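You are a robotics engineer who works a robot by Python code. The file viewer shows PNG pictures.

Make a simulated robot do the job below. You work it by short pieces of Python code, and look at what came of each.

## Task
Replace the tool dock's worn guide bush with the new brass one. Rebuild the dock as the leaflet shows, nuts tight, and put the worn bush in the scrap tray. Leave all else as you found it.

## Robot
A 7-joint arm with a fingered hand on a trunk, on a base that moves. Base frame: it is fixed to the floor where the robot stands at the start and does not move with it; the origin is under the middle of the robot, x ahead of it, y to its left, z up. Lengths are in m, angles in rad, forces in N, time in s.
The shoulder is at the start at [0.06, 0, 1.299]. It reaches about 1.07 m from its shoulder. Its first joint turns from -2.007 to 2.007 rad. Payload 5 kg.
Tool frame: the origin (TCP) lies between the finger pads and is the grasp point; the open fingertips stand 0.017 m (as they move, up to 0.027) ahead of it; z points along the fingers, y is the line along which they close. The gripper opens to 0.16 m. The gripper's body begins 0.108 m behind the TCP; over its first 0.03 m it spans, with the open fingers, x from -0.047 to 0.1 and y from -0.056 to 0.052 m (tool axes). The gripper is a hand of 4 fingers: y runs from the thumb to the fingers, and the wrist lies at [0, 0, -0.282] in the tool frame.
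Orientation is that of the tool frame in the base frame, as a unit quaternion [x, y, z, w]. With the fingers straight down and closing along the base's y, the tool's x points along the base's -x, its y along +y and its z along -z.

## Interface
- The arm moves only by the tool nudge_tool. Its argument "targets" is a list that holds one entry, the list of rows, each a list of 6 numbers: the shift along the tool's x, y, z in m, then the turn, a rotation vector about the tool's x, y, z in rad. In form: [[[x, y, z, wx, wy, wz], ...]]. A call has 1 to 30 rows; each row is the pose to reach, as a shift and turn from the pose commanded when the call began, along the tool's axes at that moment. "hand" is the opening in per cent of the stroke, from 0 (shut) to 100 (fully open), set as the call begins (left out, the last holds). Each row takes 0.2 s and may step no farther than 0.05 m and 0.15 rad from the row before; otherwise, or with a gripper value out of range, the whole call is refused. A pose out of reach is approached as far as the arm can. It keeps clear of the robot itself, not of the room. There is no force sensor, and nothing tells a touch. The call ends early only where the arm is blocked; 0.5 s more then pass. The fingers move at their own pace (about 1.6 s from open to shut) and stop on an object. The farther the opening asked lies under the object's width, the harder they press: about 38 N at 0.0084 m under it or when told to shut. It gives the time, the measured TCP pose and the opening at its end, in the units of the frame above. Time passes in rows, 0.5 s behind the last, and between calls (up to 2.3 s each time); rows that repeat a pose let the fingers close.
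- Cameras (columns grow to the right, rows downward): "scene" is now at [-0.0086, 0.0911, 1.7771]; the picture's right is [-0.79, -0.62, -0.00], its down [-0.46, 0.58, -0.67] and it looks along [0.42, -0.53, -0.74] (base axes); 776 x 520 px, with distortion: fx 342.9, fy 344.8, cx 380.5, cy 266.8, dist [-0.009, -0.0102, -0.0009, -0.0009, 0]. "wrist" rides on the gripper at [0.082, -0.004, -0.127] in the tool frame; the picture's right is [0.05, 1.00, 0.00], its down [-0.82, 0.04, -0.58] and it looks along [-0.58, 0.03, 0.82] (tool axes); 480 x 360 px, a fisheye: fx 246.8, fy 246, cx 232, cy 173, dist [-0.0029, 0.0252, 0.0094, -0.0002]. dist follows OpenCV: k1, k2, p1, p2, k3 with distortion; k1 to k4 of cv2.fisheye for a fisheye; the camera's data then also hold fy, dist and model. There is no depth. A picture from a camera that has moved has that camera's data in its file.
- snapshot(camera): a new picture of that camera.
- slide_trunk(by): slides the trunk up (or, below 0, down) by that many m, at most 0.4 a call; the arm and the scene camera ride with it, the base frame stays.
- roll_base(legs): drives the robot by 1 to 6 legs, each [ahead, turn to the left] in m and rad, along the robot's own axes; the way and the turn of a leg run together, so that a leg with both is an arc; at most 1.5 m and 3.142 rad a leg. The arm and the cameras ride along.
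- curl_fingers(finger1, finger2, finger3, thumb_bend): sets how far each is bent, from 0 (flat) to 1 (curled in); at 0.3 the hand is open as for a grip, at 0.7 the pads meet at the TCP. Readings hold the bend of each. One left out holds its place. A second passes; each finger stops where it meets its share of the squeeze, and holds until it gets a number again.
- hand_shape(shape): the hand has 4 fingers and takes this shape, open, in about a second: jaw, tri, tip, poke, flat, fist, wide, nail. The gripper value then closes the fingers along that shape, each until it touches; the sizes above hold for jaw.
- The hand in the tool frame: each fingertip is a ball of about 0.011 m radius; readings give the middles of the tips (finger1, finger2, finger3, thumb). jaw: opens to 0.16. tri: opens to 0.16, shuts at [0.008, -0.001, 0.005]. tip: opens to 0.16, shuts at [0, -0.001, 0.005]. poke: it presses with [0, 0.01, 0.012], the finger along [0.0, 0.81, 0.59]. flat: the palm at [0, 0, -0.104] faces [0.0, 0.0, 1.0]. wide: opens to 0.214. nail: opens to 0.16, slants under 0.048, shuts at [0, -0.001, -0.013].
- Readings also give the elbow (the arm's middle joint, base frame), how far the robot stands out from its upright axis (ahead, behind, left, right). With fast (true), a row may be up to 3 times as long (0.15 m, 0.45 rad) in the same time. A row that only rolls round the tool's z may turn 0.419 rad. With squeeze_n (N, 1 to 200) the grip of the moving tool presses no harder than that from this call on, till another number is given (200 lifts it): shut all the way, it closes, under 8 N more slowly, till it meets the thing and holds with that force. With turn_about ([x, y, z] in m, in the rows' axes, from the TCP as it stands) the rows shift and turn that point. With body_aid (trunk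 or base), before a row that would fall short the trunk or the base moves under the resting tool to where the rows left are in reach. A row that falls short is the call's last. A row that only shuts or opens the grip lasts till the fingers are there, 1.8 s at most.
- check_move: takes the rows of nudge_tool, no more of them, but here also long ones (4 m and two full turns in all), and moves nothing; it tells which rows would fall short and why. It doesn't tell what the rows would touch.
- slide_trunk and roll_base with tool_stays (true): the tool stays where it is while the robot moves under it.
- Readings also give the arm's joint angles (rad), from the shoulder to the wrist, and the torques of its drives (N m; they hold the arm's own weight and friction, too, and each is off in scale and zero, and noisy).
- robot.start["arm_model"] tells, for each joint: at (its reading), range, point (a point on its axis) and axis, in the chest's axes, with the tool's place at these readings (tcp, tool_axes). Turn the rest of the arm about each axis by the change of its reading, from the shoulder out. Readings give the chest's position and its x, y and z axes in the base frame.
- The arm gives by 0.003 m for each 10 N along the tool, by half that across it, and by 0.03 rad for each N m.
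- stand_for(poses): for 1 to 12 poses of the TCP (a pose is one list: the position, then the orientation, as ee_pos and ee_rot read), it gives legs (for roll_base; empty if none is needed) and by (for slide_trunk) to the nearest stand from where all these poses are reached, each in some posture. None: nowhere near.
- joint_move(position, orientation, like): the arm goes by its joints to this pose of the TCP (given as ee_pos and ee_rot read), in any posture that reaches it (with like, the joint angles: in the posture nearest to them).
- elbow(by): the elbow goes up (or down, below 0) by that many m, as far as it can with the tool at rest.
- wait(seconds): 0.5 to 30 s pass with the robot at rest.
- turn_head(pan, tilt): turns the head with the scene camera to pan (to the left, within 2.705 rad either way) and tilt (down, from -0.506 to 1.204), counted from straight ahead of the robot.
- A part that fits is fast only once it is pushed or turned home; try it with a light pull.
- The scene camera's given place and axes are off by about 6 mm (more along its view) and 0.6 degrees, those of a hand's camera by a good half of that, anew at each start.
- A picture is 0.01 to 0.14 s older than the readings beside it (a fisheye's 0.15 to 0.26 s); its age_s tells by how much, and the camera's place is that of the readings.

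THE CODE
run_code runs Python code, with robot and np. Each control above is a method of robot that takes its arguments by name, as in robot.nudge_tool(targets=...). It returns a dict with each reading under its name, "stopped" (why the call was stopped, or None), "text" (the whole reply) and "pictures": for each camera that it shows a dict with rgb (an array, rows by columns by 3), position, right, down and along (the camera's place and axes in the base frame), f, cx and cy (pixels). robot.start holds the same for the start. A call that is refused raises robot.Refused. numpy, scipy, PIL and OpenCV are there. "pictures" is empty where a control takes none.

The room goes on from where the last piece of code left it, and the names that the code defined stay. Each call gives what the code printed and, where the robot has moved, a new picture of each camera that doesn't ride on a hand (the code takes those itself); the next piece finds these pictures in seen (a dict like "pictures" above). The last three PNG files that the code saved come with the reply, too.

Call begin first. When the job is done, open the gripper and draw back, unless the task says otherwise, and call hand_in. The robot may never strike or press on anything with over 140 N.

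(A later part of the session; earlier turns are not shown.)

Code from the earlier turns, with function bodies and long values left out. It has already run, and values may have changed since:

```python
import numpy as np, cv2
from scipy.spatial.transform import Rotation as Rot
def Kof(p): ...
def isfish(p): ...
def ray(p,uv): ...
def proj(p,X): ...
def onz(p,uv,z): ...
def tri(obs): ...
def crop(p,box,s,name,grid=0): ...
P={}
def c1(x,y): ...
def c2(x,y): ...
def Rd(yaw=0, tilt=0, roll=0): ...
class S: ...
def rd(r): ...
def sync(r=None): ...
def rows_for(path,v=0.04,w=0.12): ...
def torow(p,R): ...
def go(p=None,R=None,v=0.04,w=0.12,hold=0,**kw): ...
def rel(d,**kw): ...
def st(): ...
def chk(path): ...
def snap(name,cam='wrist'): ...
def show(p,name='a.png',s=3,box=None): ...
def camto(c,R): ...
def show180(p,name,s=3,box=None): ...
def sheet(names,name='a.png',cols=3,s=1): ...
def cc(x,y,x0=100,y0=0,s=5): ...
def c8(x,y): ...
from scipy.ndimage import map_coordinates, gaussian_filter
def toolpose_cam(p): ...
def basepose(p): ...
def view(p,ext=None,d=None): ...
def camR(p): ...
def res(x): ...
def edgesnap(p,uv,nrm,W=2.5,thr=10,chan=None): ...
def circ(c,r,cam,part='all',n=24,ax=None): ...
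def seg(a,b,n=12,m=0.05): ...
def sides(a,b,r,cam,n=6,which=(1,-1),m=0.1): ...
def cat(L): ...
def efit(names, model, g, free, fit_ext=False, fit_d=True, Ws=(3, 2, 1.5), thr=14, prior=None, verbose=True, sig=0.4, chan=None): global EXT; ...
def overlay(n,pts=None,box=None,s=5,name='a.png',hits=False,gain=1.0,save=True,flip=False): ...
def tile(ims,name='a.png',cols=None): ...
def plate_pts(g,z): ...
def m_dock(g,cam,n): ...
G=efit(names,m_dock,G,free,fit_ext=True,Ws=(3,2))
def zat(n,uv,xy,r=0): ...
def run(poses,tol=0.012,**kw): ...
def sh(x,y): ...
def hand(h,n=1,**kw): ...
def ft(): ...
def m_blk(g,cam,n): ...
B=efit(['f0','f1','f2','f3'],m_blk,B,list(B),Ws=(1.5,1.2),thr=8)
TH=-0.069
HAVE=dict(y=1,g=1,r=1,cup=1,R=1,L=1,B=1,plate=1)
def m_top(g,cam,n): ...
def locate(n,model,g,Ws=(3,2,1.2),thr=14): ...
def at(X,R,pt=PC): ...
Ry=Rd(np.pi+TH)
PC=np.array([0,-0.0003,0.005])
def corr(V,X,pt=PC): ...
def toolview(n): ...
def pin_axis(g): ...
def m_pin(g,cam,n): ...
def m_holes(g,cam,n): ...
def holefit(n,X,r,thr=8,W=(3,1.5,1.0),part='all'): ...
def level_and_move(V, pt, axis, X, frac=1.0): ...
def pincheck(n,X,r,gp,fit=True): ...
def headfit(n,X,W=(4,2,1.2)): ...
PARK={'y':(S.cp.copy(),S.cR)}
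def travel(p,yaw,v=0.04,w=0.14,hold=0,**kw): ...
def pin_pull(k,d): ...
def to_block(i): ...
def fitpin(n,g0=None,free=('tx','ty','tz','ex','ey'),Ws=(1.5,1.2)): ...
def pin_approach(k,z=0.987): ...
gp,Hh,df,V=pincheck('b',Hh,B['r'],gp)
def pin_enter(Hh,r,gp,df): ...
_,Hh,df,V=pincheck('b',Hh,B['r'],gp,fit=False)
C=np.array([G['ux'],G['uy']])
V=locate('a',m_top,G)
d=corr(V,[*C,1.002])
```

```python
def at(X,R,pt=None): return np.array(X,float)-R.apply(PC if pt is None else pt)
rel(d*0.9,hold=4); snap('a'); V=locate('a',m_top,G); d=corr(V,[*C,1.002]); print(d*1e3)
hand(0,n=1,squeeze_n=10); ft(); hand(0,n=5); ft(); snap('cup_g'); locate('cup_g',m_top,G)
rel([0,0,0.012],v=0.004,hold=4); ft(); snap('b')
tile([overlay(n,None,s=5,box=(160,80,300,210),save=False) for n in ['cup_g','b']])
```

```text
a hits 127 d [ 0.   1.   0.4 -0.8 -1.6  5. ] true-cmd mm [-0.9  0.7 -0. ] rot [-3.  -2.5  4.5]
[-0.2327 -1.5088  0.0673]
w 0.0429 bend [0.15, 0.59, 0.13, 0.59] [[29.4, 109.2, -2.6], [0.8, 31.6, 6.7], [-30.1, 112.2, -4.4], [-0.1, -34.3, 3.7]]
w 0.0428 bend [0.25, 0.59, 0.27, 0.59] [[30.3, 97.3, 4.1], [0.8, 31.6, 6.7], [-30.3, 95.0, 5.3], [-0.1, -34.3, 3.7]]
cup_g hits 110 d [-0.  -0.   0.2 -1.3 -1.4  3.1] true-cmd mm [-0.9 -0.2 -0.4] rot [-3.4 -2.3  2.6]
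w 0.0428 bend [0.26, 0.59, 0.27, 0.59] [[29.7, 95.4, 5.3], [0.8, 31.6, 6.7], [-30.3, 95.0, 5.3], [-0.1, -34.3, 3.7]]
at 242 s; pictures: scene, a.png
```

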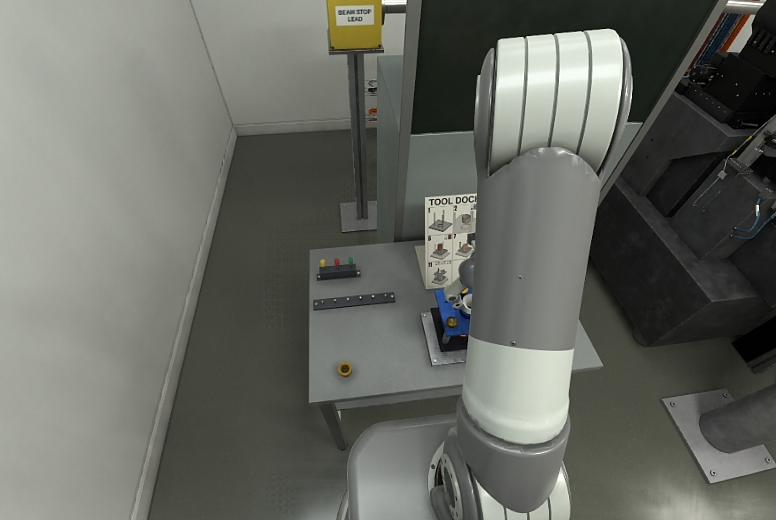

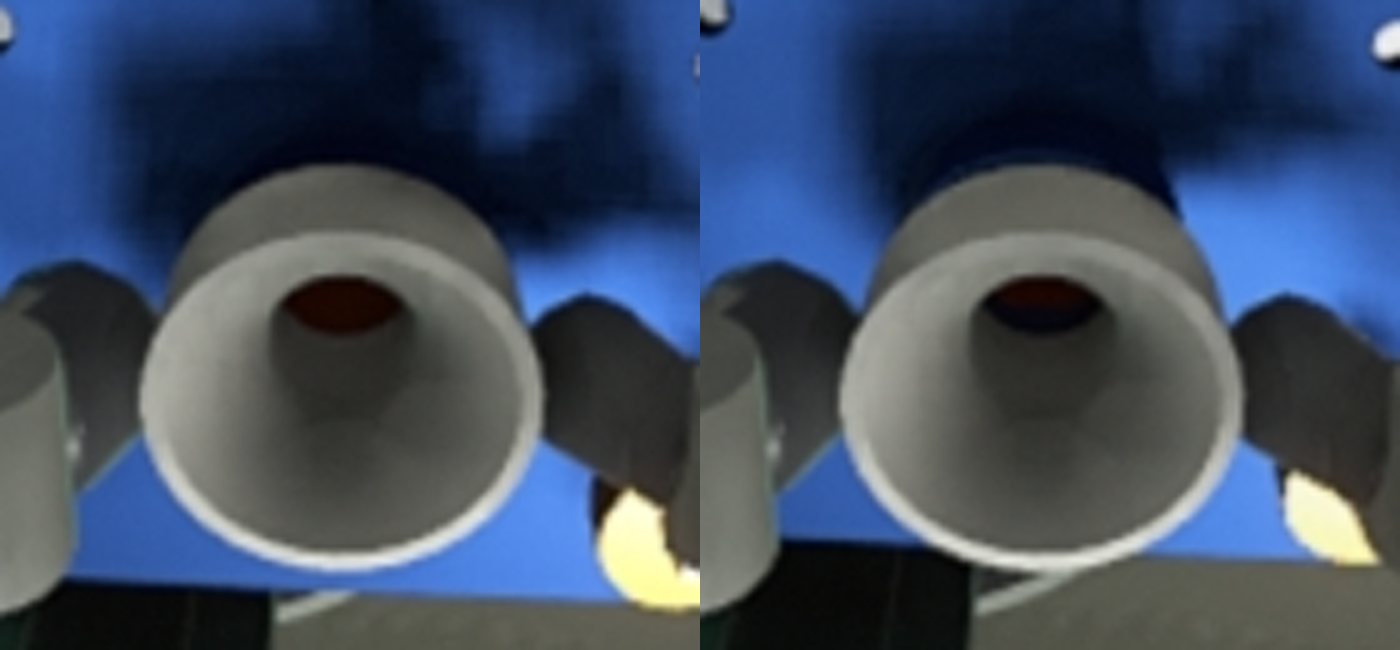

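```python
HAVE['cup']=0
rel([0,0,0.05],v=0.008,hold=4); ft(); snap('cup_up'); V=locate('cup_up',m_top,G)
def m_bore(g,cam,n):
    return cat([circ([G['ux'],G['uy'],g['z2']],g['r'],cam,(np.pi-0.7,np.pi+0.7),10),circ([G['ux'],G['uy'],g['z1']],g['r'],cam,(-0.7,0.7),10)])
for z2 in (0.970,0.975):
    gb=efit(['c0','c1','c2','c3','c4','c5','top_nopins'],m_bore,dict(z1=0.99,z2=z2,r=0.010),['z1','z2','r'],fit_d=False,Ws=(4,2,1.2))
tile([overlay(n,m_bore(gb,view(P[n])['position'],n)[0],s=8,save=False) for n in ['c0','c3','top_nopins']]+[overlay('cup_up',None,s=4,box=(150,30,320,210),save=False,gain=1.4)])
```

```text
w 0.0428 bend [0.26, 0.59, 0.27, 0.59] [[29.7, 95.4, 5.3], [0.8, 31.6, 6.7], [-30.3, 95.0, 5.3], [-0.1, -34.3, 3.7]]
cup_up hits 88 d [-0.   0.4  0.3  0.6 -0.6  2.2] true-cmd mm [-0.9 -1.  -0. ] rot [-1.5 -1.1  1.7]
n [20, 20, 20, 20, 20, 20, 20] rms 0.28 z1=994.1(0.7) z2=972.9(0.6) r=10.2(0.2)
n [20, 20, 20, 20, 20, 20, 20] rms 0.28 z1=994.1(0.7) z2=972.9(0.6) r=10.2(0.2)
at 244 s; pictures: scene
```

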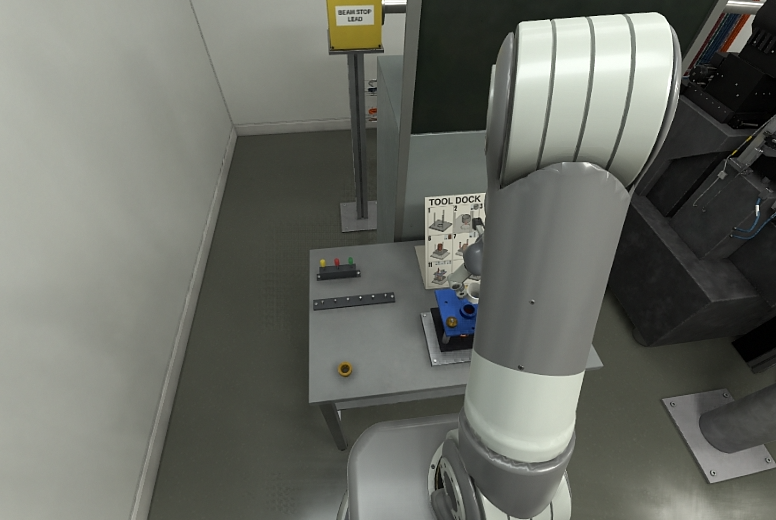

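```python
ZT=0.8207
CUP=np.array([0.835,0.262])
rel([0,0,0.03]); travel(at([0.76,0.12,1.09],Ry),np.pi+TH,v=0.03); travel(at([*CUP,0.98],Ry),np.pi+TH,v=0.03)
go(at([*CUP,ZT+0.029+0.02],Ry),v=0.015,hold=2); go(at([*CUP,ZT+0.029+0.003],Ry),v=0.005,hold=4); st(); ft(); snap('a')
tile([overlay('a',None,s=3,box=(100,30,380,230),save=False,gain=1.2),overlay('cup_up',None,s=3,box=(100,30,380,230),save=False,gain=1.4)])
```

```text
t 252.6 p [0.8351 0.2601 0.8582] err mm [ 0.1 -1.6  0.5] rot err [ 0.004 -0.    -0.001] w 0.043 q [-0.641, 1.009, -0.236, 1.679, 0.279, 0.583, 1.541]
w 0.043 bend [0.26, 0.59, 0.27, 0.59] [[29.7, 95.4, 5.3], [0.8, 31.6, 6.7], [-30.3, 95.0, 5.3], [-0.1, -34.3, 3.7]]
at 253 s; pictures: scene, a.png
```

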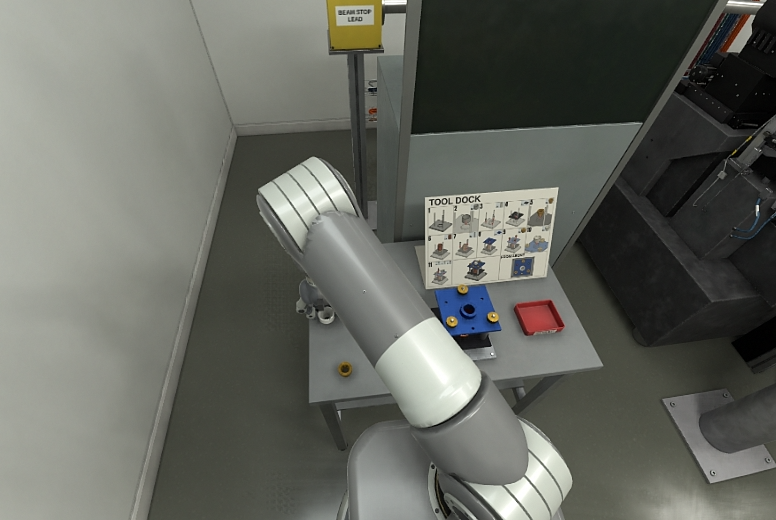

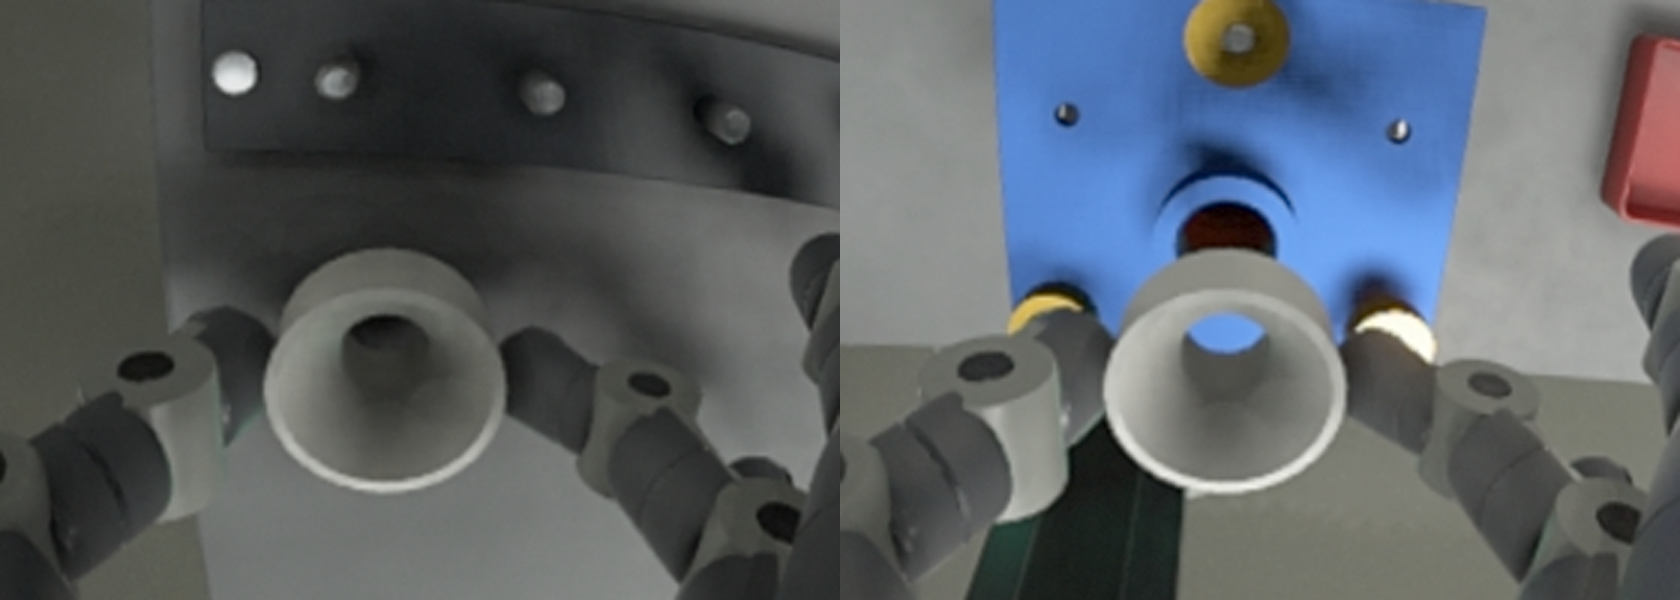

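```python
rel([0,0,-0.004],v=0.001,hold=3); st(); snap('a'); PARK['cup']=(S.cp.copy(),S.cR)
hand(44,n=4); snap('b'); rel([0,0,0.06],v=0.012,hold=3); snap('cup_parked')
tile([overlay(n,None,s=4,box=(165,50,295,210),save=False,gain=1.2) for n in ['a','b','cup_parked']])
```

```text
t 254.2 p [0.8339 0.2604 0.8556] err mm [-1.1 -1.3  1.9] rot err [ 0.004 -0.    -0.001] w 0.043 q [-0.639, 1.018, -0.232, 1.676, 0.283, 0.578, 1.541]
at 258 s; pictures: scene, a.png
```

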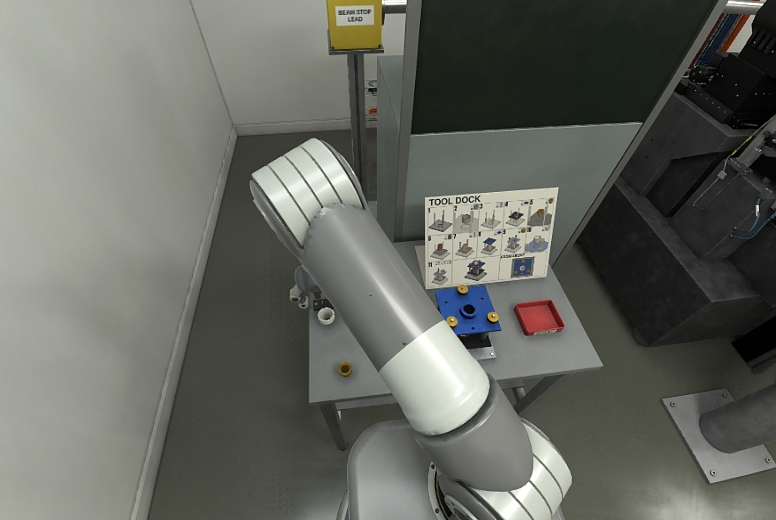

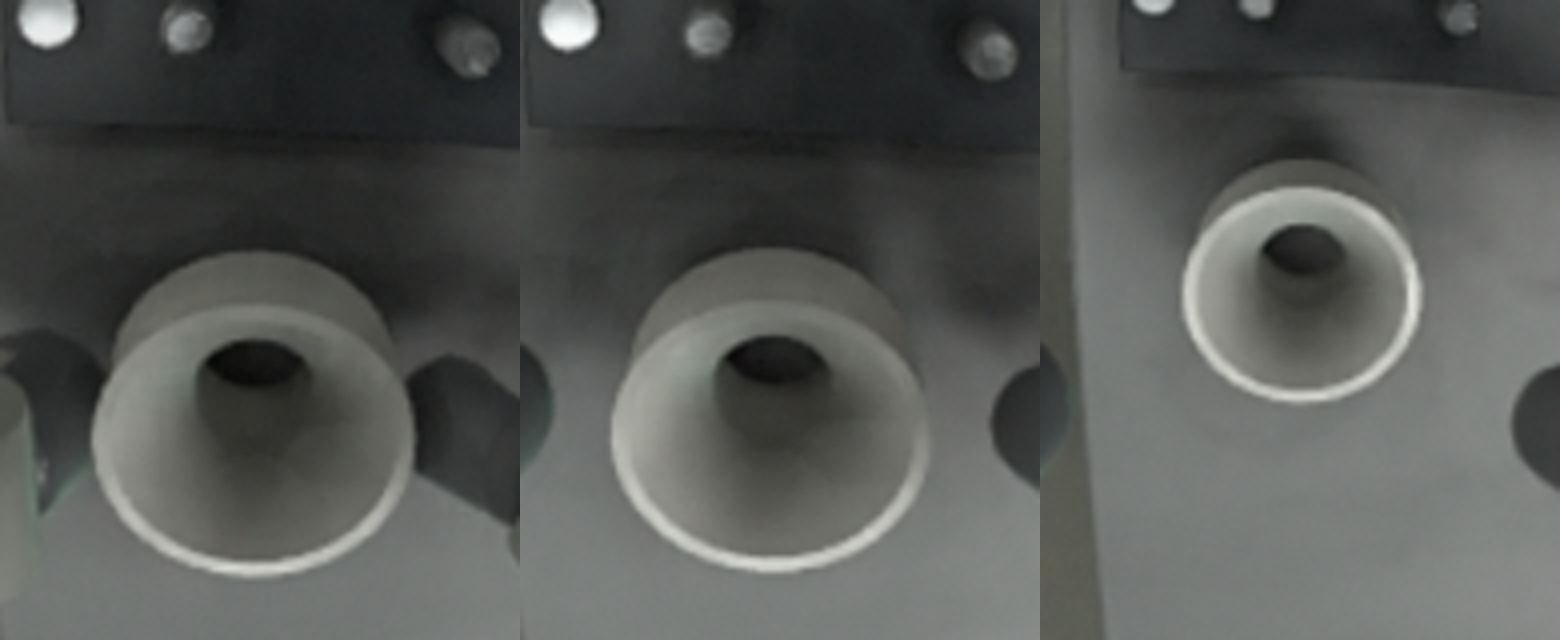

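```python
rel([0,0,0.10]); travel([0.76,0.10,1.08],np.pi+TH,hand=16); hand(16,n=2); ft(); snap('a')
r=rd(robot.curl_fingers(finger1=0,finger3=0)); ft(); snap('b')
overlay('b',None,s=4,box=(60,90,420,300),gain=1.3)
```

```text
w 0.0259 bend [0.02, 0.64, 0.04, 0.63] [[30.4, 125.4, -14.5], [-0.3, 23.0, 6.2], [-29.7, 121.5, -10.3], [-0.1, -25.3, 4.0]]
w 0.141 bend [0.0, 0.64, 0.07, 0.63] [[30.1, 126.0, -17.2], [-0.3, 23.0, 6.2], [-29.8, 117.0, -8.8], [-0.1, -25.3, 4.0]]
at 263 s; pictures: scene, a.png
```

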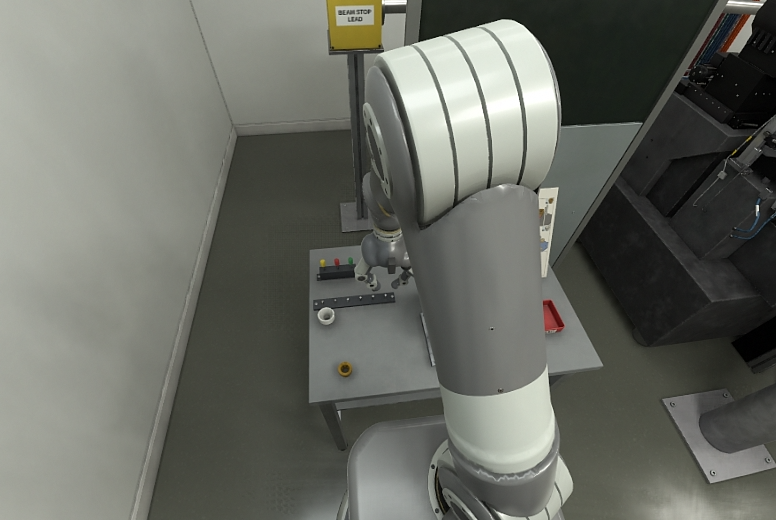

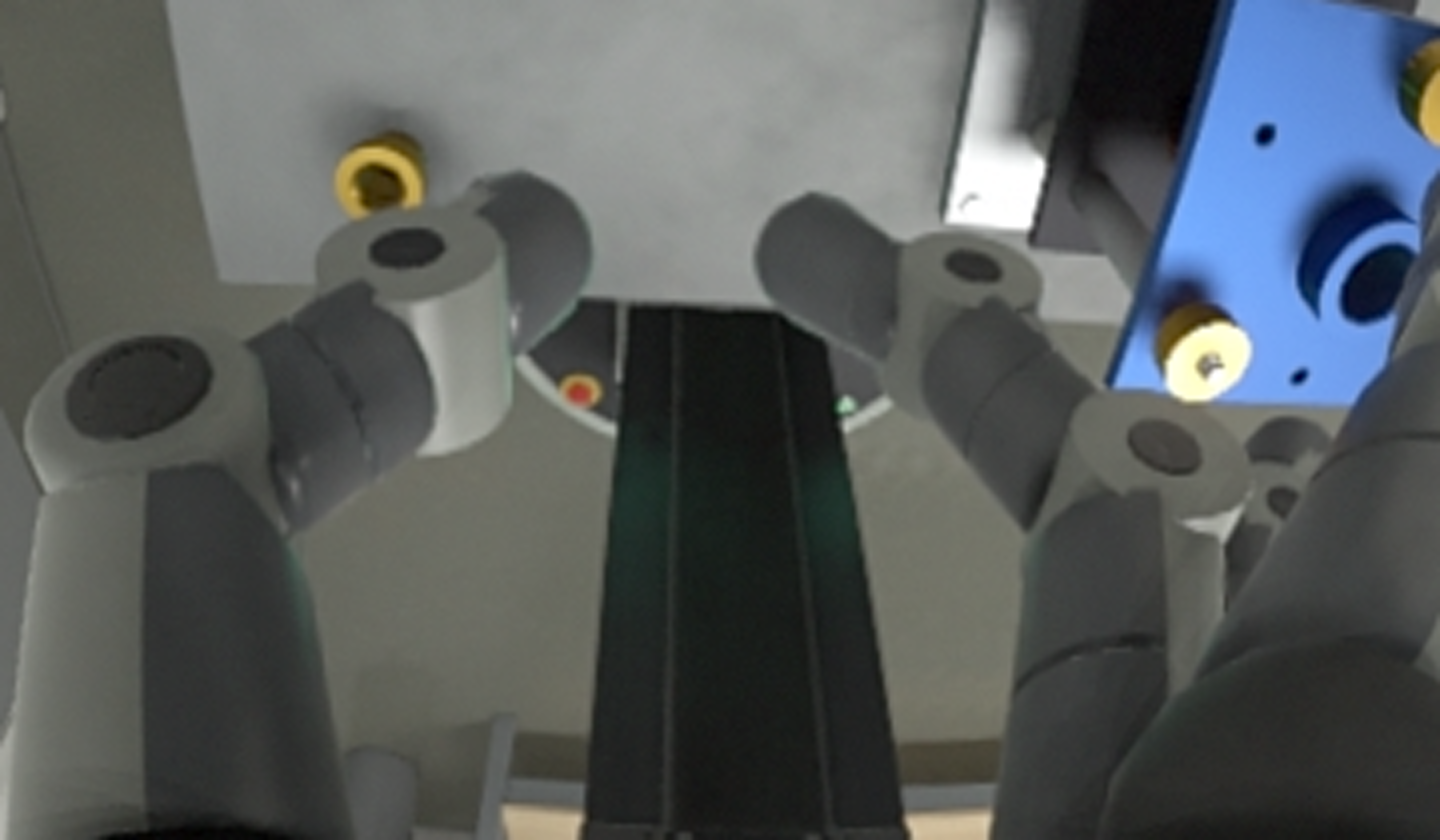

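```python
VT=view(P[toolview('b')])
def onx(uv,x):
    d=ray(VT,uv)[0]; o=VT['position']; return (o+d*(x-o[0])/d[0])*1e3
for nm,uv,x in [('f dip',(973,266),0.011),('f dip out',(1042,285),0.011),('f pip',(1164,447),0.012),('t dip',(407,247),0.014),('t dip out',(316,270),0.014),('t pip',(138,387),0.016),('f tip in',(755,255),0),('f tip top',(815,192),0),('t tip in',(593,255),0),('t tip top',(522,171),0)]:
    print(nm,onx(cc(*uv,60,90,4),x))
rd(robot.hand_shape(shape='tip')); hand(30,n=2); ft()
CB=np.array([G['Lx'],G['Ly']])
travel(at([*C,1.07],Ry),np.pi+TH,hold=4); snap('boss0'); locate('boss0',m_top,G)
travel(at([*C,1.07],Rd(1.6*np.pi)),1.6*np.pi,hold=4); snap('boss1'); locate('boss1',m_top,G)
def m_boss(g,cam,n):
    L=[circ([g['x'],g['y'],g['z']],g['ri'],cam,'near',14),circ([g['x'],g['y'],g['z']],g['ri'],cam,'far',14),circ([g['x'],g['y'],g['z']],g['ro'],cam,'near',14)]
    L+=[circ([g[k+'x'],g[k+'y'],G['pz']],g['hr'],cam,'all',10) for k in 'ygr']
    return cat(L)
GB=dict(x=0.700,y=-0.1134,z=0.990,ri=0.0145,ro=0.021,hr=0.0035,**{k+c:G[k+c] for k in 'ygr' for c in 'xy'})
GB=efit(['boss0','boss1','cup_up'][:2],m_boss,GB,list(GB),fit_d=False,Ws=(3,1.5,1.2))
tile([overlay(n,m_boss(GB,view(P[n])['position'],n)[0],s=5,save=False,gain=1.3) for n in ['boss0','boss1']])
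```

```text
f dip [ 11.      42.1898 -11.2786]
f dip out [ 11.      51.5513 -15.3031]
f pip [ 12.      56.1093 -50.5158]
t dip [ 14.     -34.9924 -18.27  ]
t dip out [ 14.     -45.6984 -24.6765]
t pip [ 16.     -57.7354 -52.5573]
f tip in [ 0.     13.1034  7.0598]
f tip top [ 0.     25.2505 30.5679]
t tip in [  0.     -12.3101   4.7935]
t tip top [  0.     -27.8058  33.6866]
w 0.0475 bend [0.02, 0.58, 0.05, 0.58] [[29.5, 125.5, -15.5], [0.2, 33.5, 6.6], [-30.0, 119.2, -10.0], [0.0, -37.5, 4.5]]
boss0 hits 106 d [ 0.3 -0.3  0.1 -0.3 -1.4  2.1] true-cmd mm [-1.8  2.4 -0.1] rot [ 4.2 -1.1  2.2]
boss1 hits 106 d [ 0.1 -0.8 -0.5 -1.  -0.1  3. ] true-cmd mm [-1.6 -0.6 -0.6] rot [-4.1 -2.6  2.8]
n [67, 66] rms 0.45 x=700.0(0.1) y=-113.5(0.1) z=990.6(0.3) ri=15.0(0.1) ro=21.9(0.1) hr=3.6(0.1) yx=652.1(0.1) yy=-110.3(0.1) gx=732.1(0.2) gy=-165.8(0.2) rx=739.2(0.1) ry=-66.3(0.1)
at 273 s; pictures: scene, a.png
```

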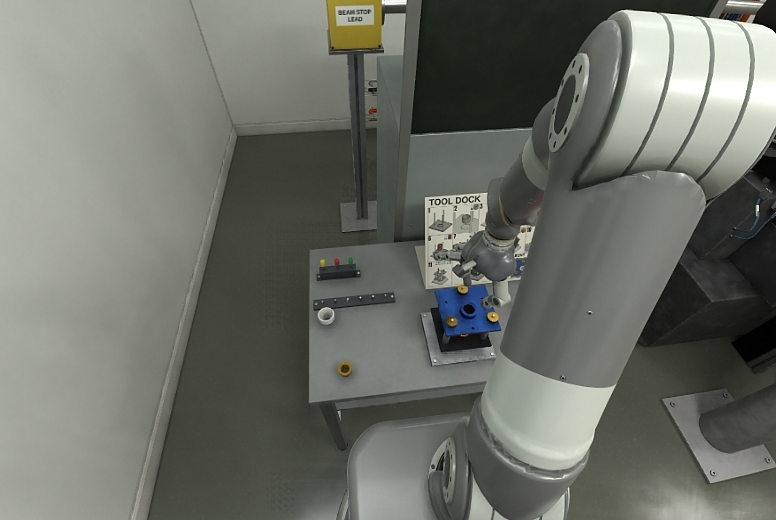

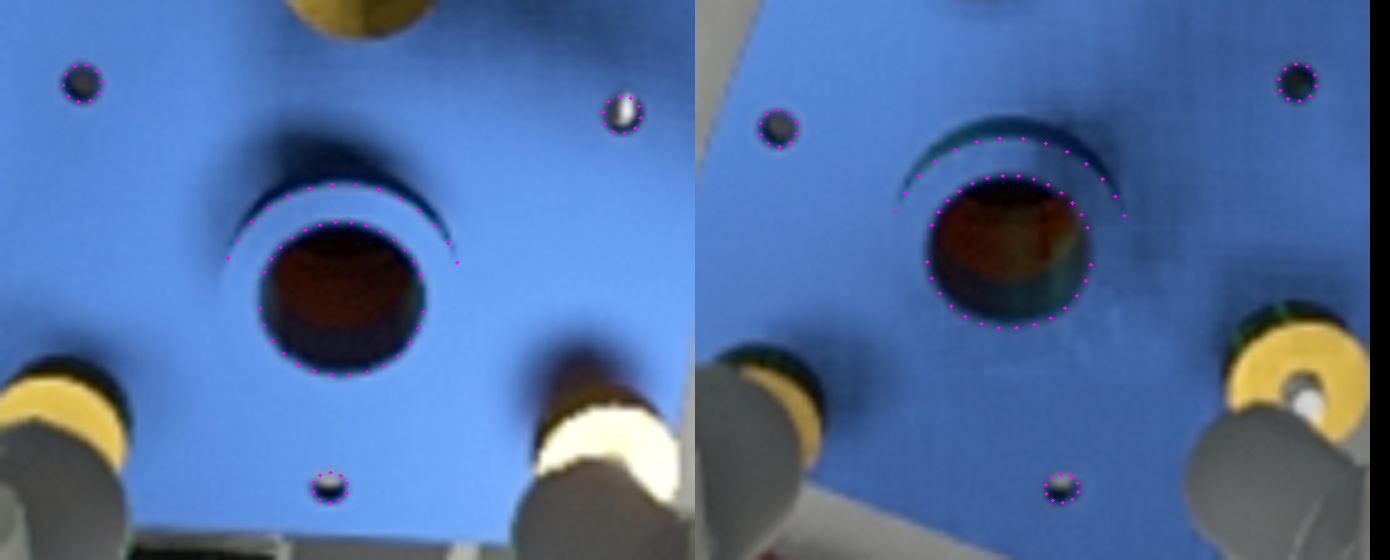

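```python
def clear(phi,w,zc=0.9880,thumb=False):
    a,b,r=((w/2+13,4),(w/2+23,-18),13) if thumb else ((w/2+11,6),(w/2+30,-11),11)
    t=np.linspace(0,1,20); y=a[0]+(b[0]-a[0])*t; z=(zc+0.005)*1e3-(a[1]+(b[1]-a[1])*t)
    dh=np.hypot(y*np.cos(phi)-62,y*np.sin(phi))-22
    return np.min(np.hypot(np.maximum(dh,0),np.maximum(z-990.6,0)))-r
for w in (26,42):
    print(w,'finger',[round(clear(np.radians(p),w),1) for p in (0,15,25,35,45)],'thumb',[round(clear(np.radians(p),w,thumb=True),1) for p in (0,15,25,35,45)])
print([(z,round(clear(0,26,z),1),round(clear(0,26,z,True),1)) for z in (0.990,0.992,0.994,0.996)])
def m_top(g,cam,n):
    L=[]; H=P[n].get('have',HAVE)
    for k in 'RLB':
        if H[k]==1: L.append(circ([g[k+'x'],g[k+'y'],g[k+'z']],g['nr'],cam))
    for k in 'ygr':
        if H[k]: L.append(circ([g[k+'x'],g[k+'y'],g['hz']],g['hr'],cam,'far',8))
        else: L.append(circ([g[k+'x'],g[k+'y'],g['pz']],0.0036,cam,'all',8))
    if H['cup']: L.append(circ([g['ux'],g['uy'],g['uz']],g['ur'],cam,'far'))
    else: L.append(circ([g['ux'],g['uy'],0.9906],0.015,cam,'all',24))
    c=plate_pts(g,g['pz']); cb=plate_pts(g,g['pz']-g['pt'])
    if 'near' not in P[n]:
        P[n]['near']=[np.cross(c[(i+1)%4]-c[i],cam-c[i])[2]>0 for i in range(4)]
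    for i in range(4):
        q=cb if P[n]['near'][i] else c
        L.append(seg(q[i],q[(i+1)%4],16))
    return cat(L)
NXY={k:np.array([G[k+'x'],G[k+'y']]) for k in 'RLB'}
INW={k:np.arctan2(*(C-NXY[k])[::-1]) for k in 'RLB'}; print({k:np.degrees(v) for k,v in INW.items()})
def settle(X,model=m_top,g=None,tol=0.0008,it=3,n='a',pt=None):
    for i in range(it+1):
        snap(n); V=locate(n,model,g or G); d=corr(V,X,PC if pt is None else pt); print('  left',d*1e3)
        assert np.linalg.norm(d)<0.006
        if np.linalg.norm(d[:2])<tol and abs(d[2])<1.3*tol or i==it: return V
        rel(d*0.75,hold=4)
y0=np.radians(245)
travel(at([*NXY['L'],1.03],Rd(y0)),y0,hand=26); go(at([*NXY['L'],0.9885],Rd(y0)),v=0.008,hold=4)
V=settle([*NXY['L'],0.9880]); st(); ft()
overlay('a',m_top(G,V['position'],'a')[0],s=4,box=(100,20,380,230))
```

```text
26 finger [np.float64(-3.0), np.float64(-1.2), np.float64(2.2), np.float64(7.0), np.float64(12.5)] thumb [np.float64(-0.9), np.float64(0.7), np.float64(3.5), np.float64(7.3), np.float64(11.8)]
42 finger [np.float64(-8.3), np.float64(-6.0), np.float64(-1.6), np.float64(4.5), np.float64(11.3)] thumb [np.float64(-8.2), np.float64(-5.7), np.float64(-1.6), np.float64(3.8), np.float64(9.7)]
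[(0.99, np.float64(-1.5), np.float64(-0.1)), (0.992, np.float64(-0.0), np.float64(0.7)), (0.994, np.float64(1.5), np.float64(1.6)), (0.996, np.float64(3.0), np.float64(2.4))]
{'R': np.float64(56.15775811188546), 'L': np.float64(-64.06682506161889), 'B': np.float64(176.08613402972244)}
a hits 135 d [-0.7 -0.1 -0.8  0.1  1.2  3.5] true-cmd mm [-1.6 -1.8  0.6] rot [-3.   1.9  5.5]
  left [ 1.5751  1.8552 -1.1114]
a hits 135 d [ 0.7 -0.8 -0.9 -0.3  0.1  3. ] true-cmd mm [-1.3 -1.4  0.5] rot [-3.4  1.6  5.1]
  left [ 0.11    0.0641 -0.1729]
t 277.5 p [ 0.6729 -0.0564  0.993 ] err mm [-1.5 -0.   0.3] rot err [-0.003  0.001  0.002] w 0.0421 q [0.056, 0.442, -0.175, 2.339, 0.091, 0.433, -0.161]
w 0.0421 bend [0.03, 0.6, 0.02, 0.6] [[29.6, 121.5, -11.3], [-0.2, 30.8, 6.1], [-29.2, 124.0, -14.8], [0.1, -33.4, 3.5]]
at 278 s; pictures: scene, a.png
```

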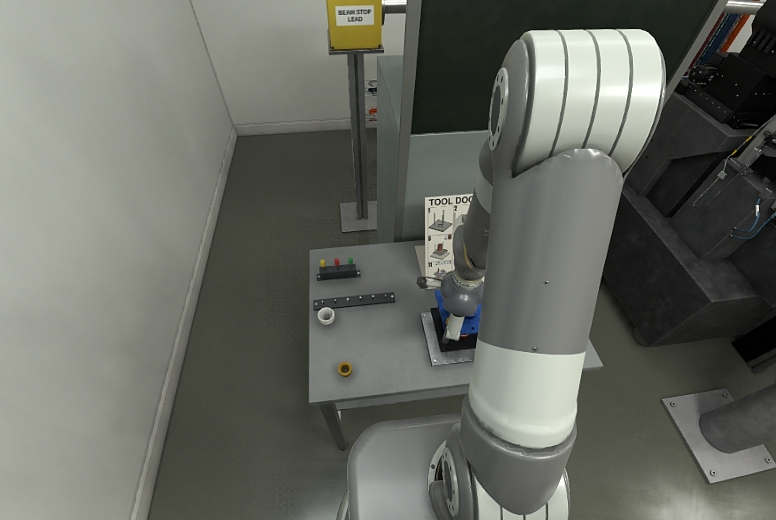

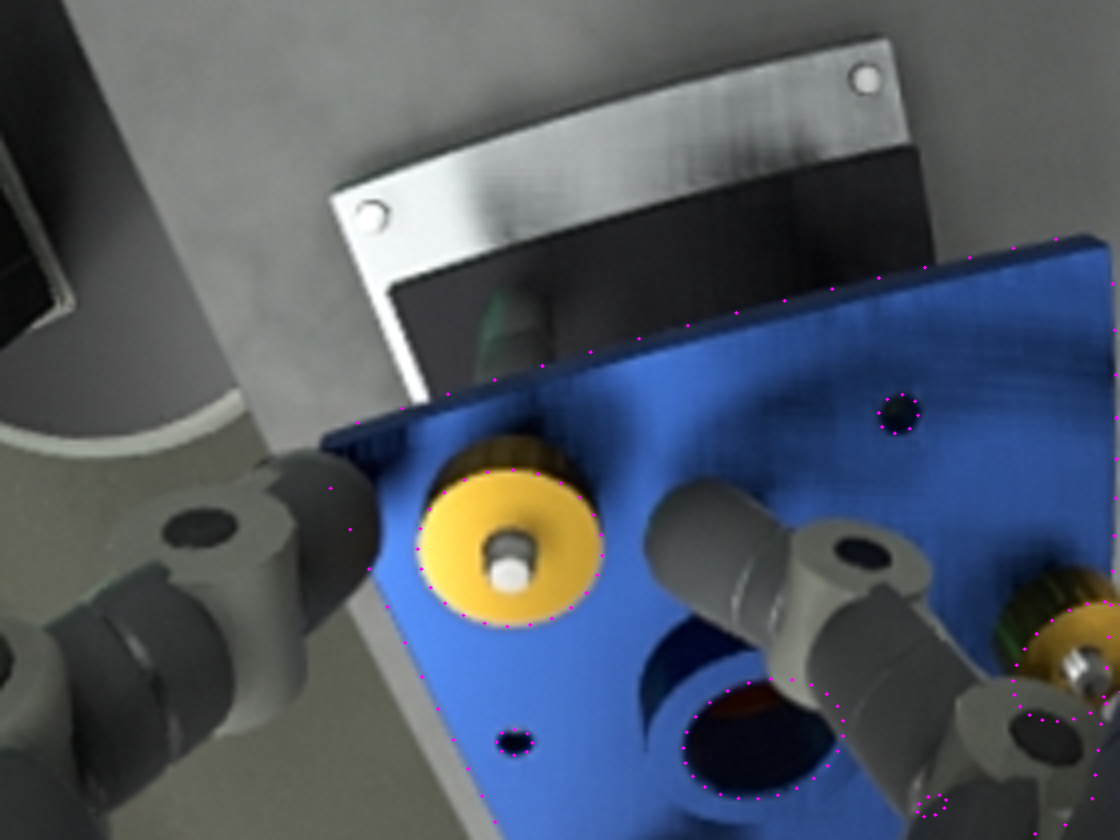

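```python
run([(S.cp,S.cR)],squeeze_n=25)
rd(robot.curl_fingers(finger1=0,finger2=0.7,finger3=0,thumb_bend=0.7)); ft(); rd(robot.wait(seconds=0.6)); ft(); print(S.r['joint torques']); snap('n0')
def spin(dyaw,dz=0,w=0.14,hold=0,**kw):
    n=max(1,int(np.ceil(abs(dyaw)/w))); c=S.cp+S.cR.apply(PC); ps=[]
    for i in range(1,n+1):
        R=Rot.from_euler('z',dyaw*i/n)*S.cR; ps.append((c+[0,0,dz*i/n]-R.apply(PC),R))
    S.yaw+=dyaw; return run(ps+[ps[-1]]*hold,**kw)
for i in range(3):
    spin(0.15,w=0.075); st(); print(S.r['joint torques']); ft()
snap('n1')
tile([overlay(n,None,s=6,box=(170,100,290,210),save=False,gain=1.2) for n in ['n0','n1']])
```

```text
w 0.1341 bend [0.0, 0.64, 0.0, 0.69] [[30.4, 127.3, -17.5], [0.4, 20.9, 7.4], [-30.6, 125.9, -17.2], [-0.2, -17.1, 7.0]]
w 0.1327 bend [0.0, 0.64, 0.0, 0.69] [[30.4, 127.3, -17.5], [0.5, 21.4, 8.9], [-30.6, 125.9, -17.2], [-0.1, -15.5, 4.8]]
[0.06, -19.99, -1.5, -8.95, -0.16, -1.14, 0.02]
t 280.6 p [ 0.6698 -0.055   0.9955] err mm [-4.6  1.3  2.8] rot err [ 0.004  0.001 -0.007] w 0.1334 q [0.091, 0.433, -0.136, 2.342, 0.049, 0.44, -0.269]
[-0.84, -19.51, -0.19, -8.48, 0.09, -1.43, 0.23]
w 0.1334 bend [0.0, 0.64, 0.0, 0.69] [[30.4, 127.3, -17.5], [-0.2, 21.2, 7.1], [-30.6, 125.9, -17.2], [-0.1, -15.5, 4.8]]
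t 281.5 p [ 0.6703 -0.057   0.9963] err mm [-4.1 -0.7  3.6] rot err [-0.    -0.    -0.002] w 0.1335 q [0.129, 0.429, -0.098, 2.344, 0.003, 0.433, -0.38]
[-0.51, -18.21, 1.17, -7.96, 0.25, -1.29, 0.08]
w 0.1335 bend [0.0, 0.64, 0.0, 0.69] [[30.4, 127.3, -17.5], [0.7, 20.7, 8.4], [-30.6, 125.9, -17.2], [0.4, -15.5, 6.8]]
t 282.4 p [ 0.6687 -0.056   0.9948] err mm [-5.7  0.2  2.1] rot err [-0.     0.003 -0.002] w 0.133 q [0.166, 0.426, -0.059, 2.347, -0.038, 0.431, -0.492]
[-0.77, -14.13, 1.95, -9.46, 0.5, -3.54, 0.1]
w 0.133 bend [0.0, 0.63, 0.0, 0.69] [[30.4, 127.3, -17.5], [0.5, 22.0, 9.6], [-30.6, 125.9, -17.2], [0.1, -16.3, 5.1]]
at 282 s; pictures: scene, a.png
```

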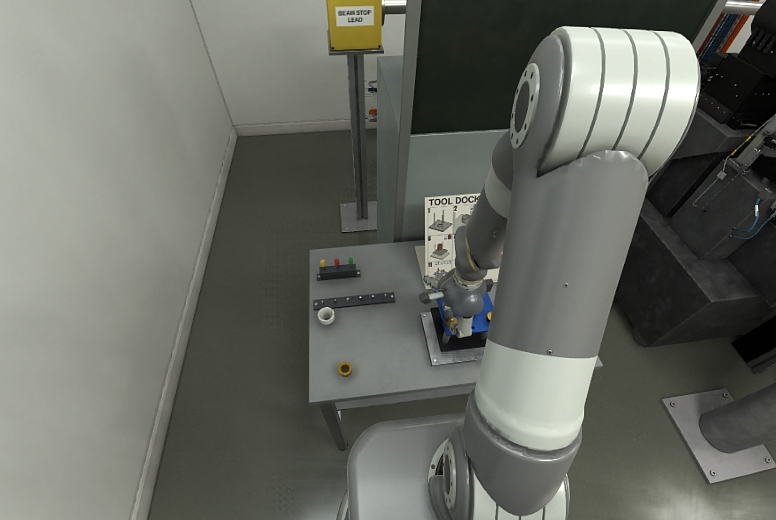

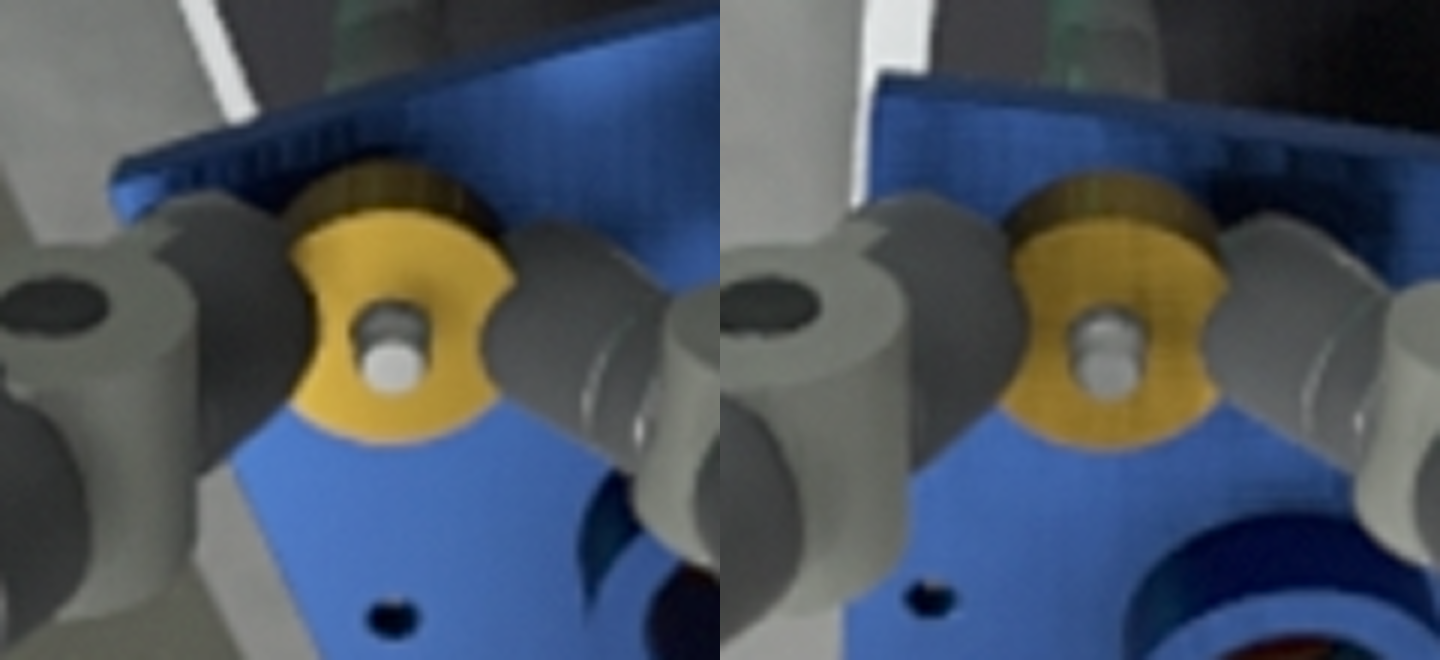

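```python
def tq(): print('tq',S.r['joint torques'])
hand(26,n=4,squeeze_n=12); ft(); tq(); st()
V=settle([*NXY['L'],0.9885])
hand(13,n=1); ft(); hand(13,n=5); ft(); tq(); st(); snap('n0')
tile([overlay(n,None,s=6,box=(170,100,290,210),save=False,gain=1.2) for n in ['a','n0']])
```

```text
w 0.0417 bend [0.02, 0.6, 0.01, 0.59] [[29.6, 123.7, -12.2], [0.1, 31.0, 5.6], [-29.9, 124.9, -14.7], [0.4, -34.3, 3.7]]
tq [0.25, -17.43, 1.1, -4.84, 0.03, -0.02, 0.15]
t 284.4 p [ 0.6738 -0.0581  0.9936] err mm [-0.6 -1.9  0.9] rot err [-0. -0.  0.] w 0.0417 q [0.166, 0.435, -0.058, 2.339, -0.037, 0.426, -0.492]
a hits 140 d [0.6 0.2 0.6 2.1 1.9 1.3] true-cmd mm [-1.1 -1.1  1.4] rot [1.4 1.1 2.9]
  left [-0.081  -0.2595 -0.5692]
w 0.0258 bend [0.15, 0.66, 0.18, 0.64] [[30.2, 107.3, -2.4], [-0.5, 19.8, 4.7], [-30.6, 106.6, -1.0], [0.0, -22.4, 3.1]]
w 0.0255 bend [0.25, 0.66, 0.27, 0.64] [[29.4, 97.5, 3.6], [-0.5, 19.8, 4.7], [-29.8, 94.6, 5.4], [0.0, -22.4, 3.1]]
tq [-0.32, -18.49, 0.5, -5.76, 0.12, 0.04, 0.14]
t 287.0 p [ 0.6735 -0.0581  0.9931] err mm [-0.9 -1.9  0.4] rot err [0.001 0.001 0.   ] w 0.0255 q [0.166, 0.436, -0.058, 2.339, -0.037, 0.426, -0.492]
at 287 s; pictures: scene, a.png
```

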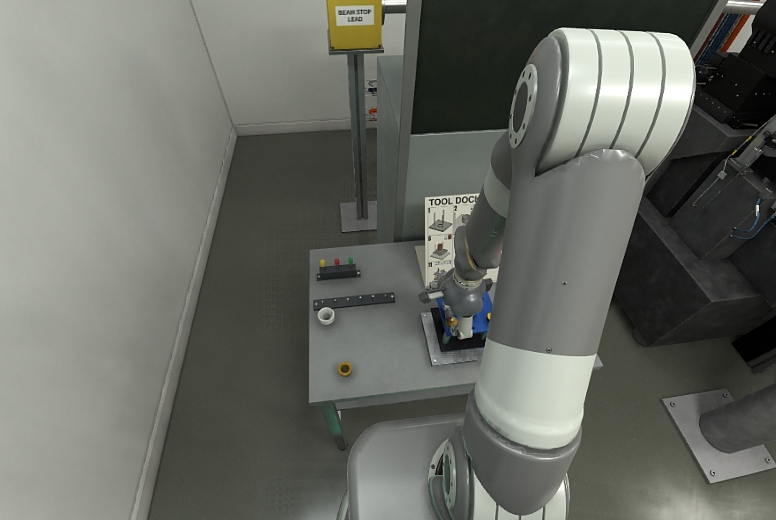

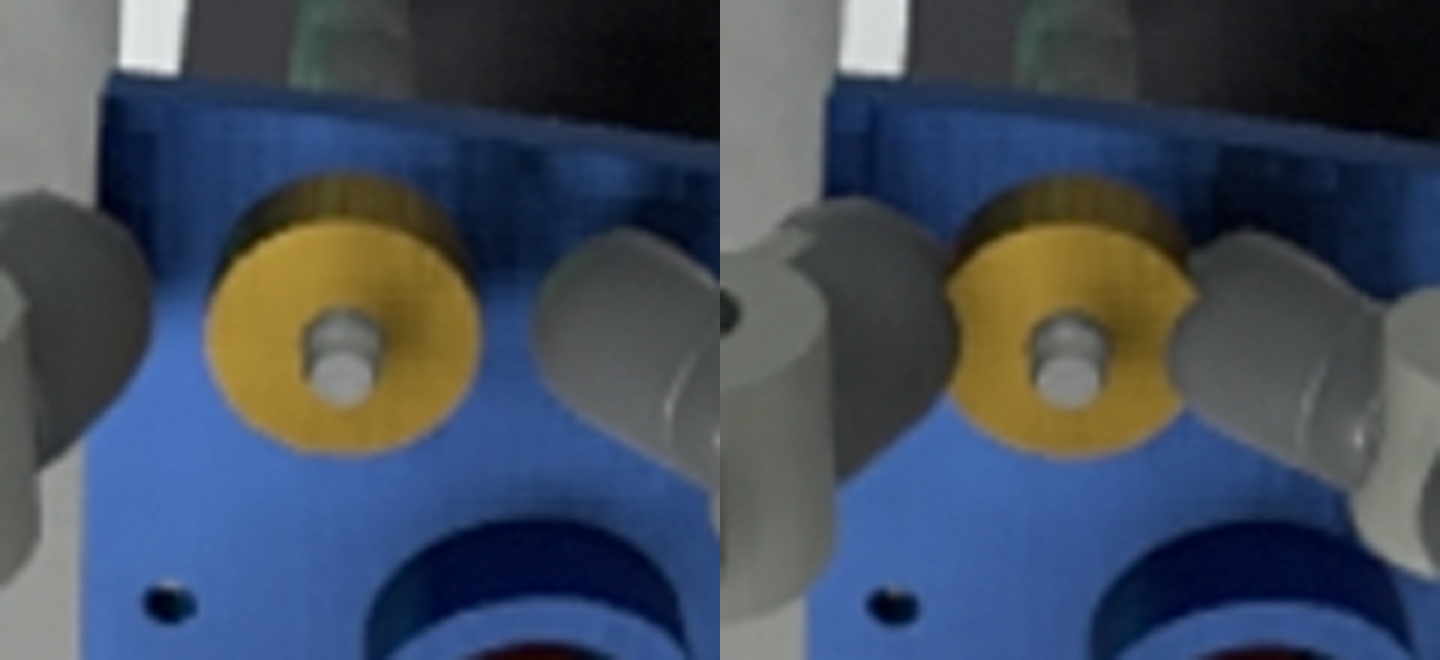

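```python
for i in range(3):
    spin(np.radians(28),dz=0.0002,w=0.1,hold=1); st(); tq(); snap('n%d'%(i+1))
ft()
def enh(n,box=(198,120,258,182),s=6):
    im=P[n]['rgb'][box[1]:box[3],box[0]:box[2]].astype(float); g=im.mean(2)+5; hp=np.log(g)-gaussian_filter(np.log(g),2.0)
    o=np.clip(128+hp*1500,0,255).astype(np.uint8); return cv2.resize(np.dstack([o]*3),None,fx=s,fy=s,interpolation=cv2.INTER_CUBIC)
ns=['n0','n1','n2','n3']
tile([overlay(n,None,s=6,box=(198,120,258,182),save=False,gain=1.3) for n in ns]+[enh(n) for n in ns],cols=4)
```

```text
t 288.7 p [ 0.6732 -0.0564  0.9928] err mm [-1.2 -0.3 -0.1] rot err [-0.001 -0.002  0.001] w 0.0221 q [0.274, 0.436, 0.061, 2.339, -0.182, 0.424, -0.843]
tq [0.33, -16.21, 1.4, -5.54, 0.09, -0.52, -0.05]
t 290.4 p [ 0.6738 -0.0561  0.9936] err mm [-0.5 -0.1  0.5] rot err [-0.002 -0.001  0.002] w 0.0193 q [0.38, 0.44, 0.18, 2.34, -0.328, 0.436, -1.203]
tq [-0.65, -16.31, 1.84, -5.25, 0.29, -0.22, 0.17]
t 292.1 p [ 0.6737 -0.0566  0.994 ] err mm [-0.4 -0.7  0.7] rot err [-0.    -0.     0.003] w 0.0197 q [0.497, 0.452, 0.304, 2.339, -0.461, 0.454, -1.581]
tq [-1.02, -17.52, 2.7, -4.99, 0.01, -0.02, 0.16]
w 0.0197 bend [0.06, 0.65, 0.03, 0.65] [[29.4, 118.3, -9.5], [-0.5, 19.9, 5.9], [-30.0, 121.5, -12.6], [-0.4, -23.4, 4.0]]
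at 292 s; pictures: scene, a.png
```

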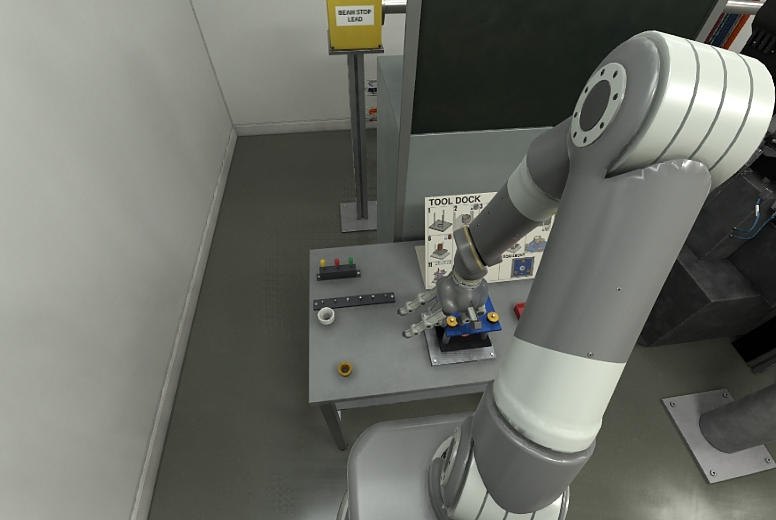

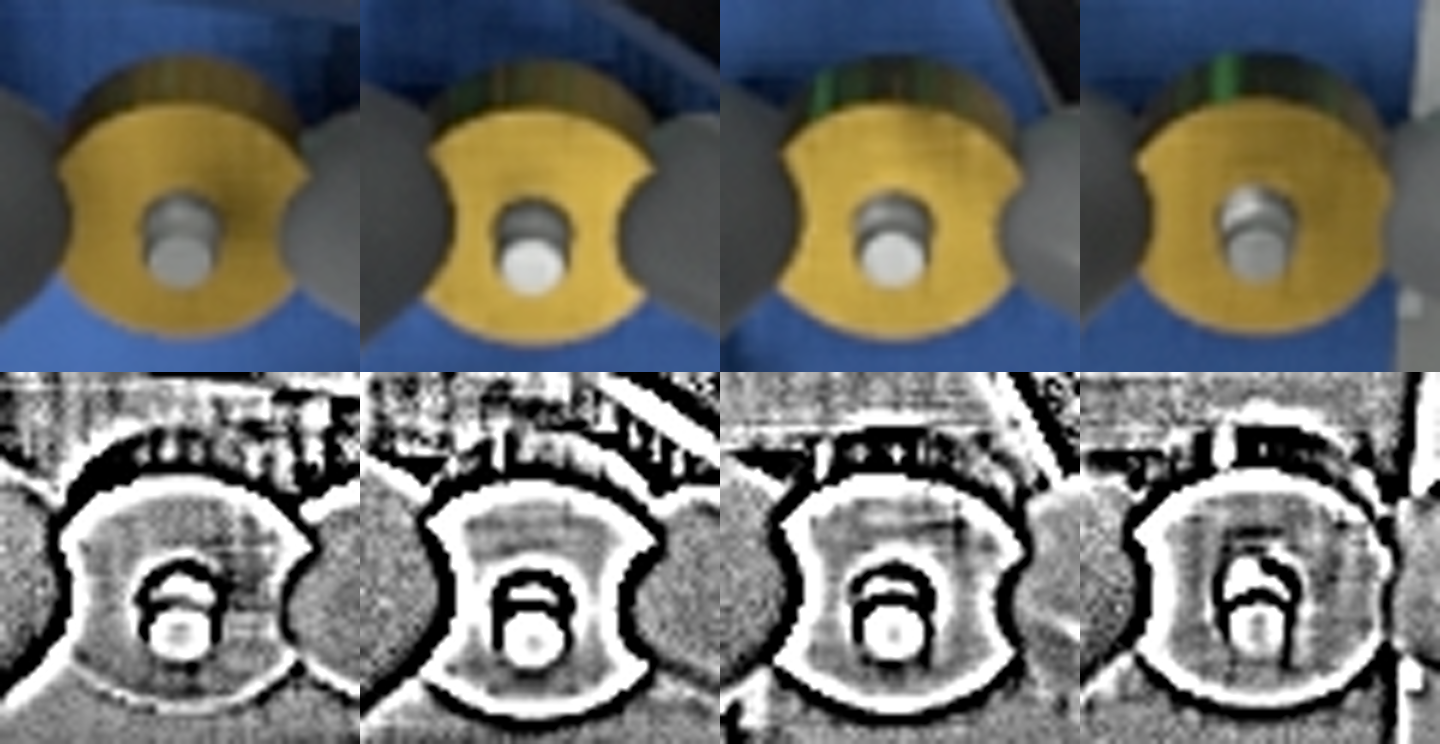

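```python
P['n_before']=P['a']
hand(26,n=4); run([(S.cp,S.cR)]*2); snap('n_after'); locate('n_after',m_top,G)
ZROD=0.999
def m_nut(g,cam,n):
    return cat([circ([g['x'],g['y'],g['z']],g['r'],cam,'near',14),circ([g['x'],g['y'],g['z']],g['r'],cam,'far',14),circ([g['x'],g['y'],ZROD],g['rr'],cam,'far',12)])
def nutfit(n,k,z0,Ws=(2.5,1.2),free=('x','y','z')):
    return efit([n],m_nut,dict(x=NXY[k][0],y=NXY[k][1],z=z0,r=0.0141,rr=0.0029),list(free),fit_d=False,Ws=Ws)
for n in ['n_before','n_after']:
    g=nutfit(n,'L',0.993,free=('x','y','z','r','rr')); g=nutfit(n,'L',0.993); P[n]['g']=g
for n in ['c0','c1','c2','c3','c5']: nutfit(n,'L',0.993)
tile([overlay(n,m_nut(P[n]['g'],view(P[n])['position'],n)[0],s=10,box=(195,115,260,185),save=False) for n in ['n_before','n_after']])
```

```text
n_after hits 136 d [-0.5 -0.9 -0.4  0.7 -2.1  0. ] true-cmd mm [-1.2 -1.8  0.1] rot [-3.7 -2.6  2. ]
n [40] rms 0.35 x=672.9(0.1) y=-57.8(0.3) z=992.0(0.4) r=14.1(0.1) rr=3.0(0.2)
n [40] rms 0.33 x=672.9(0.1) y=-57.8(0.1) z=991.9(0.2)
n [40] rms 0.42 x=673.3(0.3) y=-57.6(0.1) z=992.3(0.5) r=14.1(0.1) rr=2.7(0.2)
n [40] rms 0.44 x=673.0(0.1) y=-57.5(0.1) z=992.6(0.2)
n [40] rms 0.34 x=672.9(0.1) y=-57.5(0.1) z=992.5(0.6)
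n [38] rms 0.48 x=673.1(0.1) y=-57.1(0.2) z=991.4(0.5)
n [40] rms 0.36 x=672.8(0.1) y=-57.3(0.2) z=991.9(0.4)
n [40] rms 0.40 x=672.7(0.2) y=-57.6(0.1) z=992.5(0.4)
n [40] rms 0.27 x=673.0(0.1) y=-57.7(0.1) z=991.7(0.9)
at 295 s; pictures: scene, a.png
```

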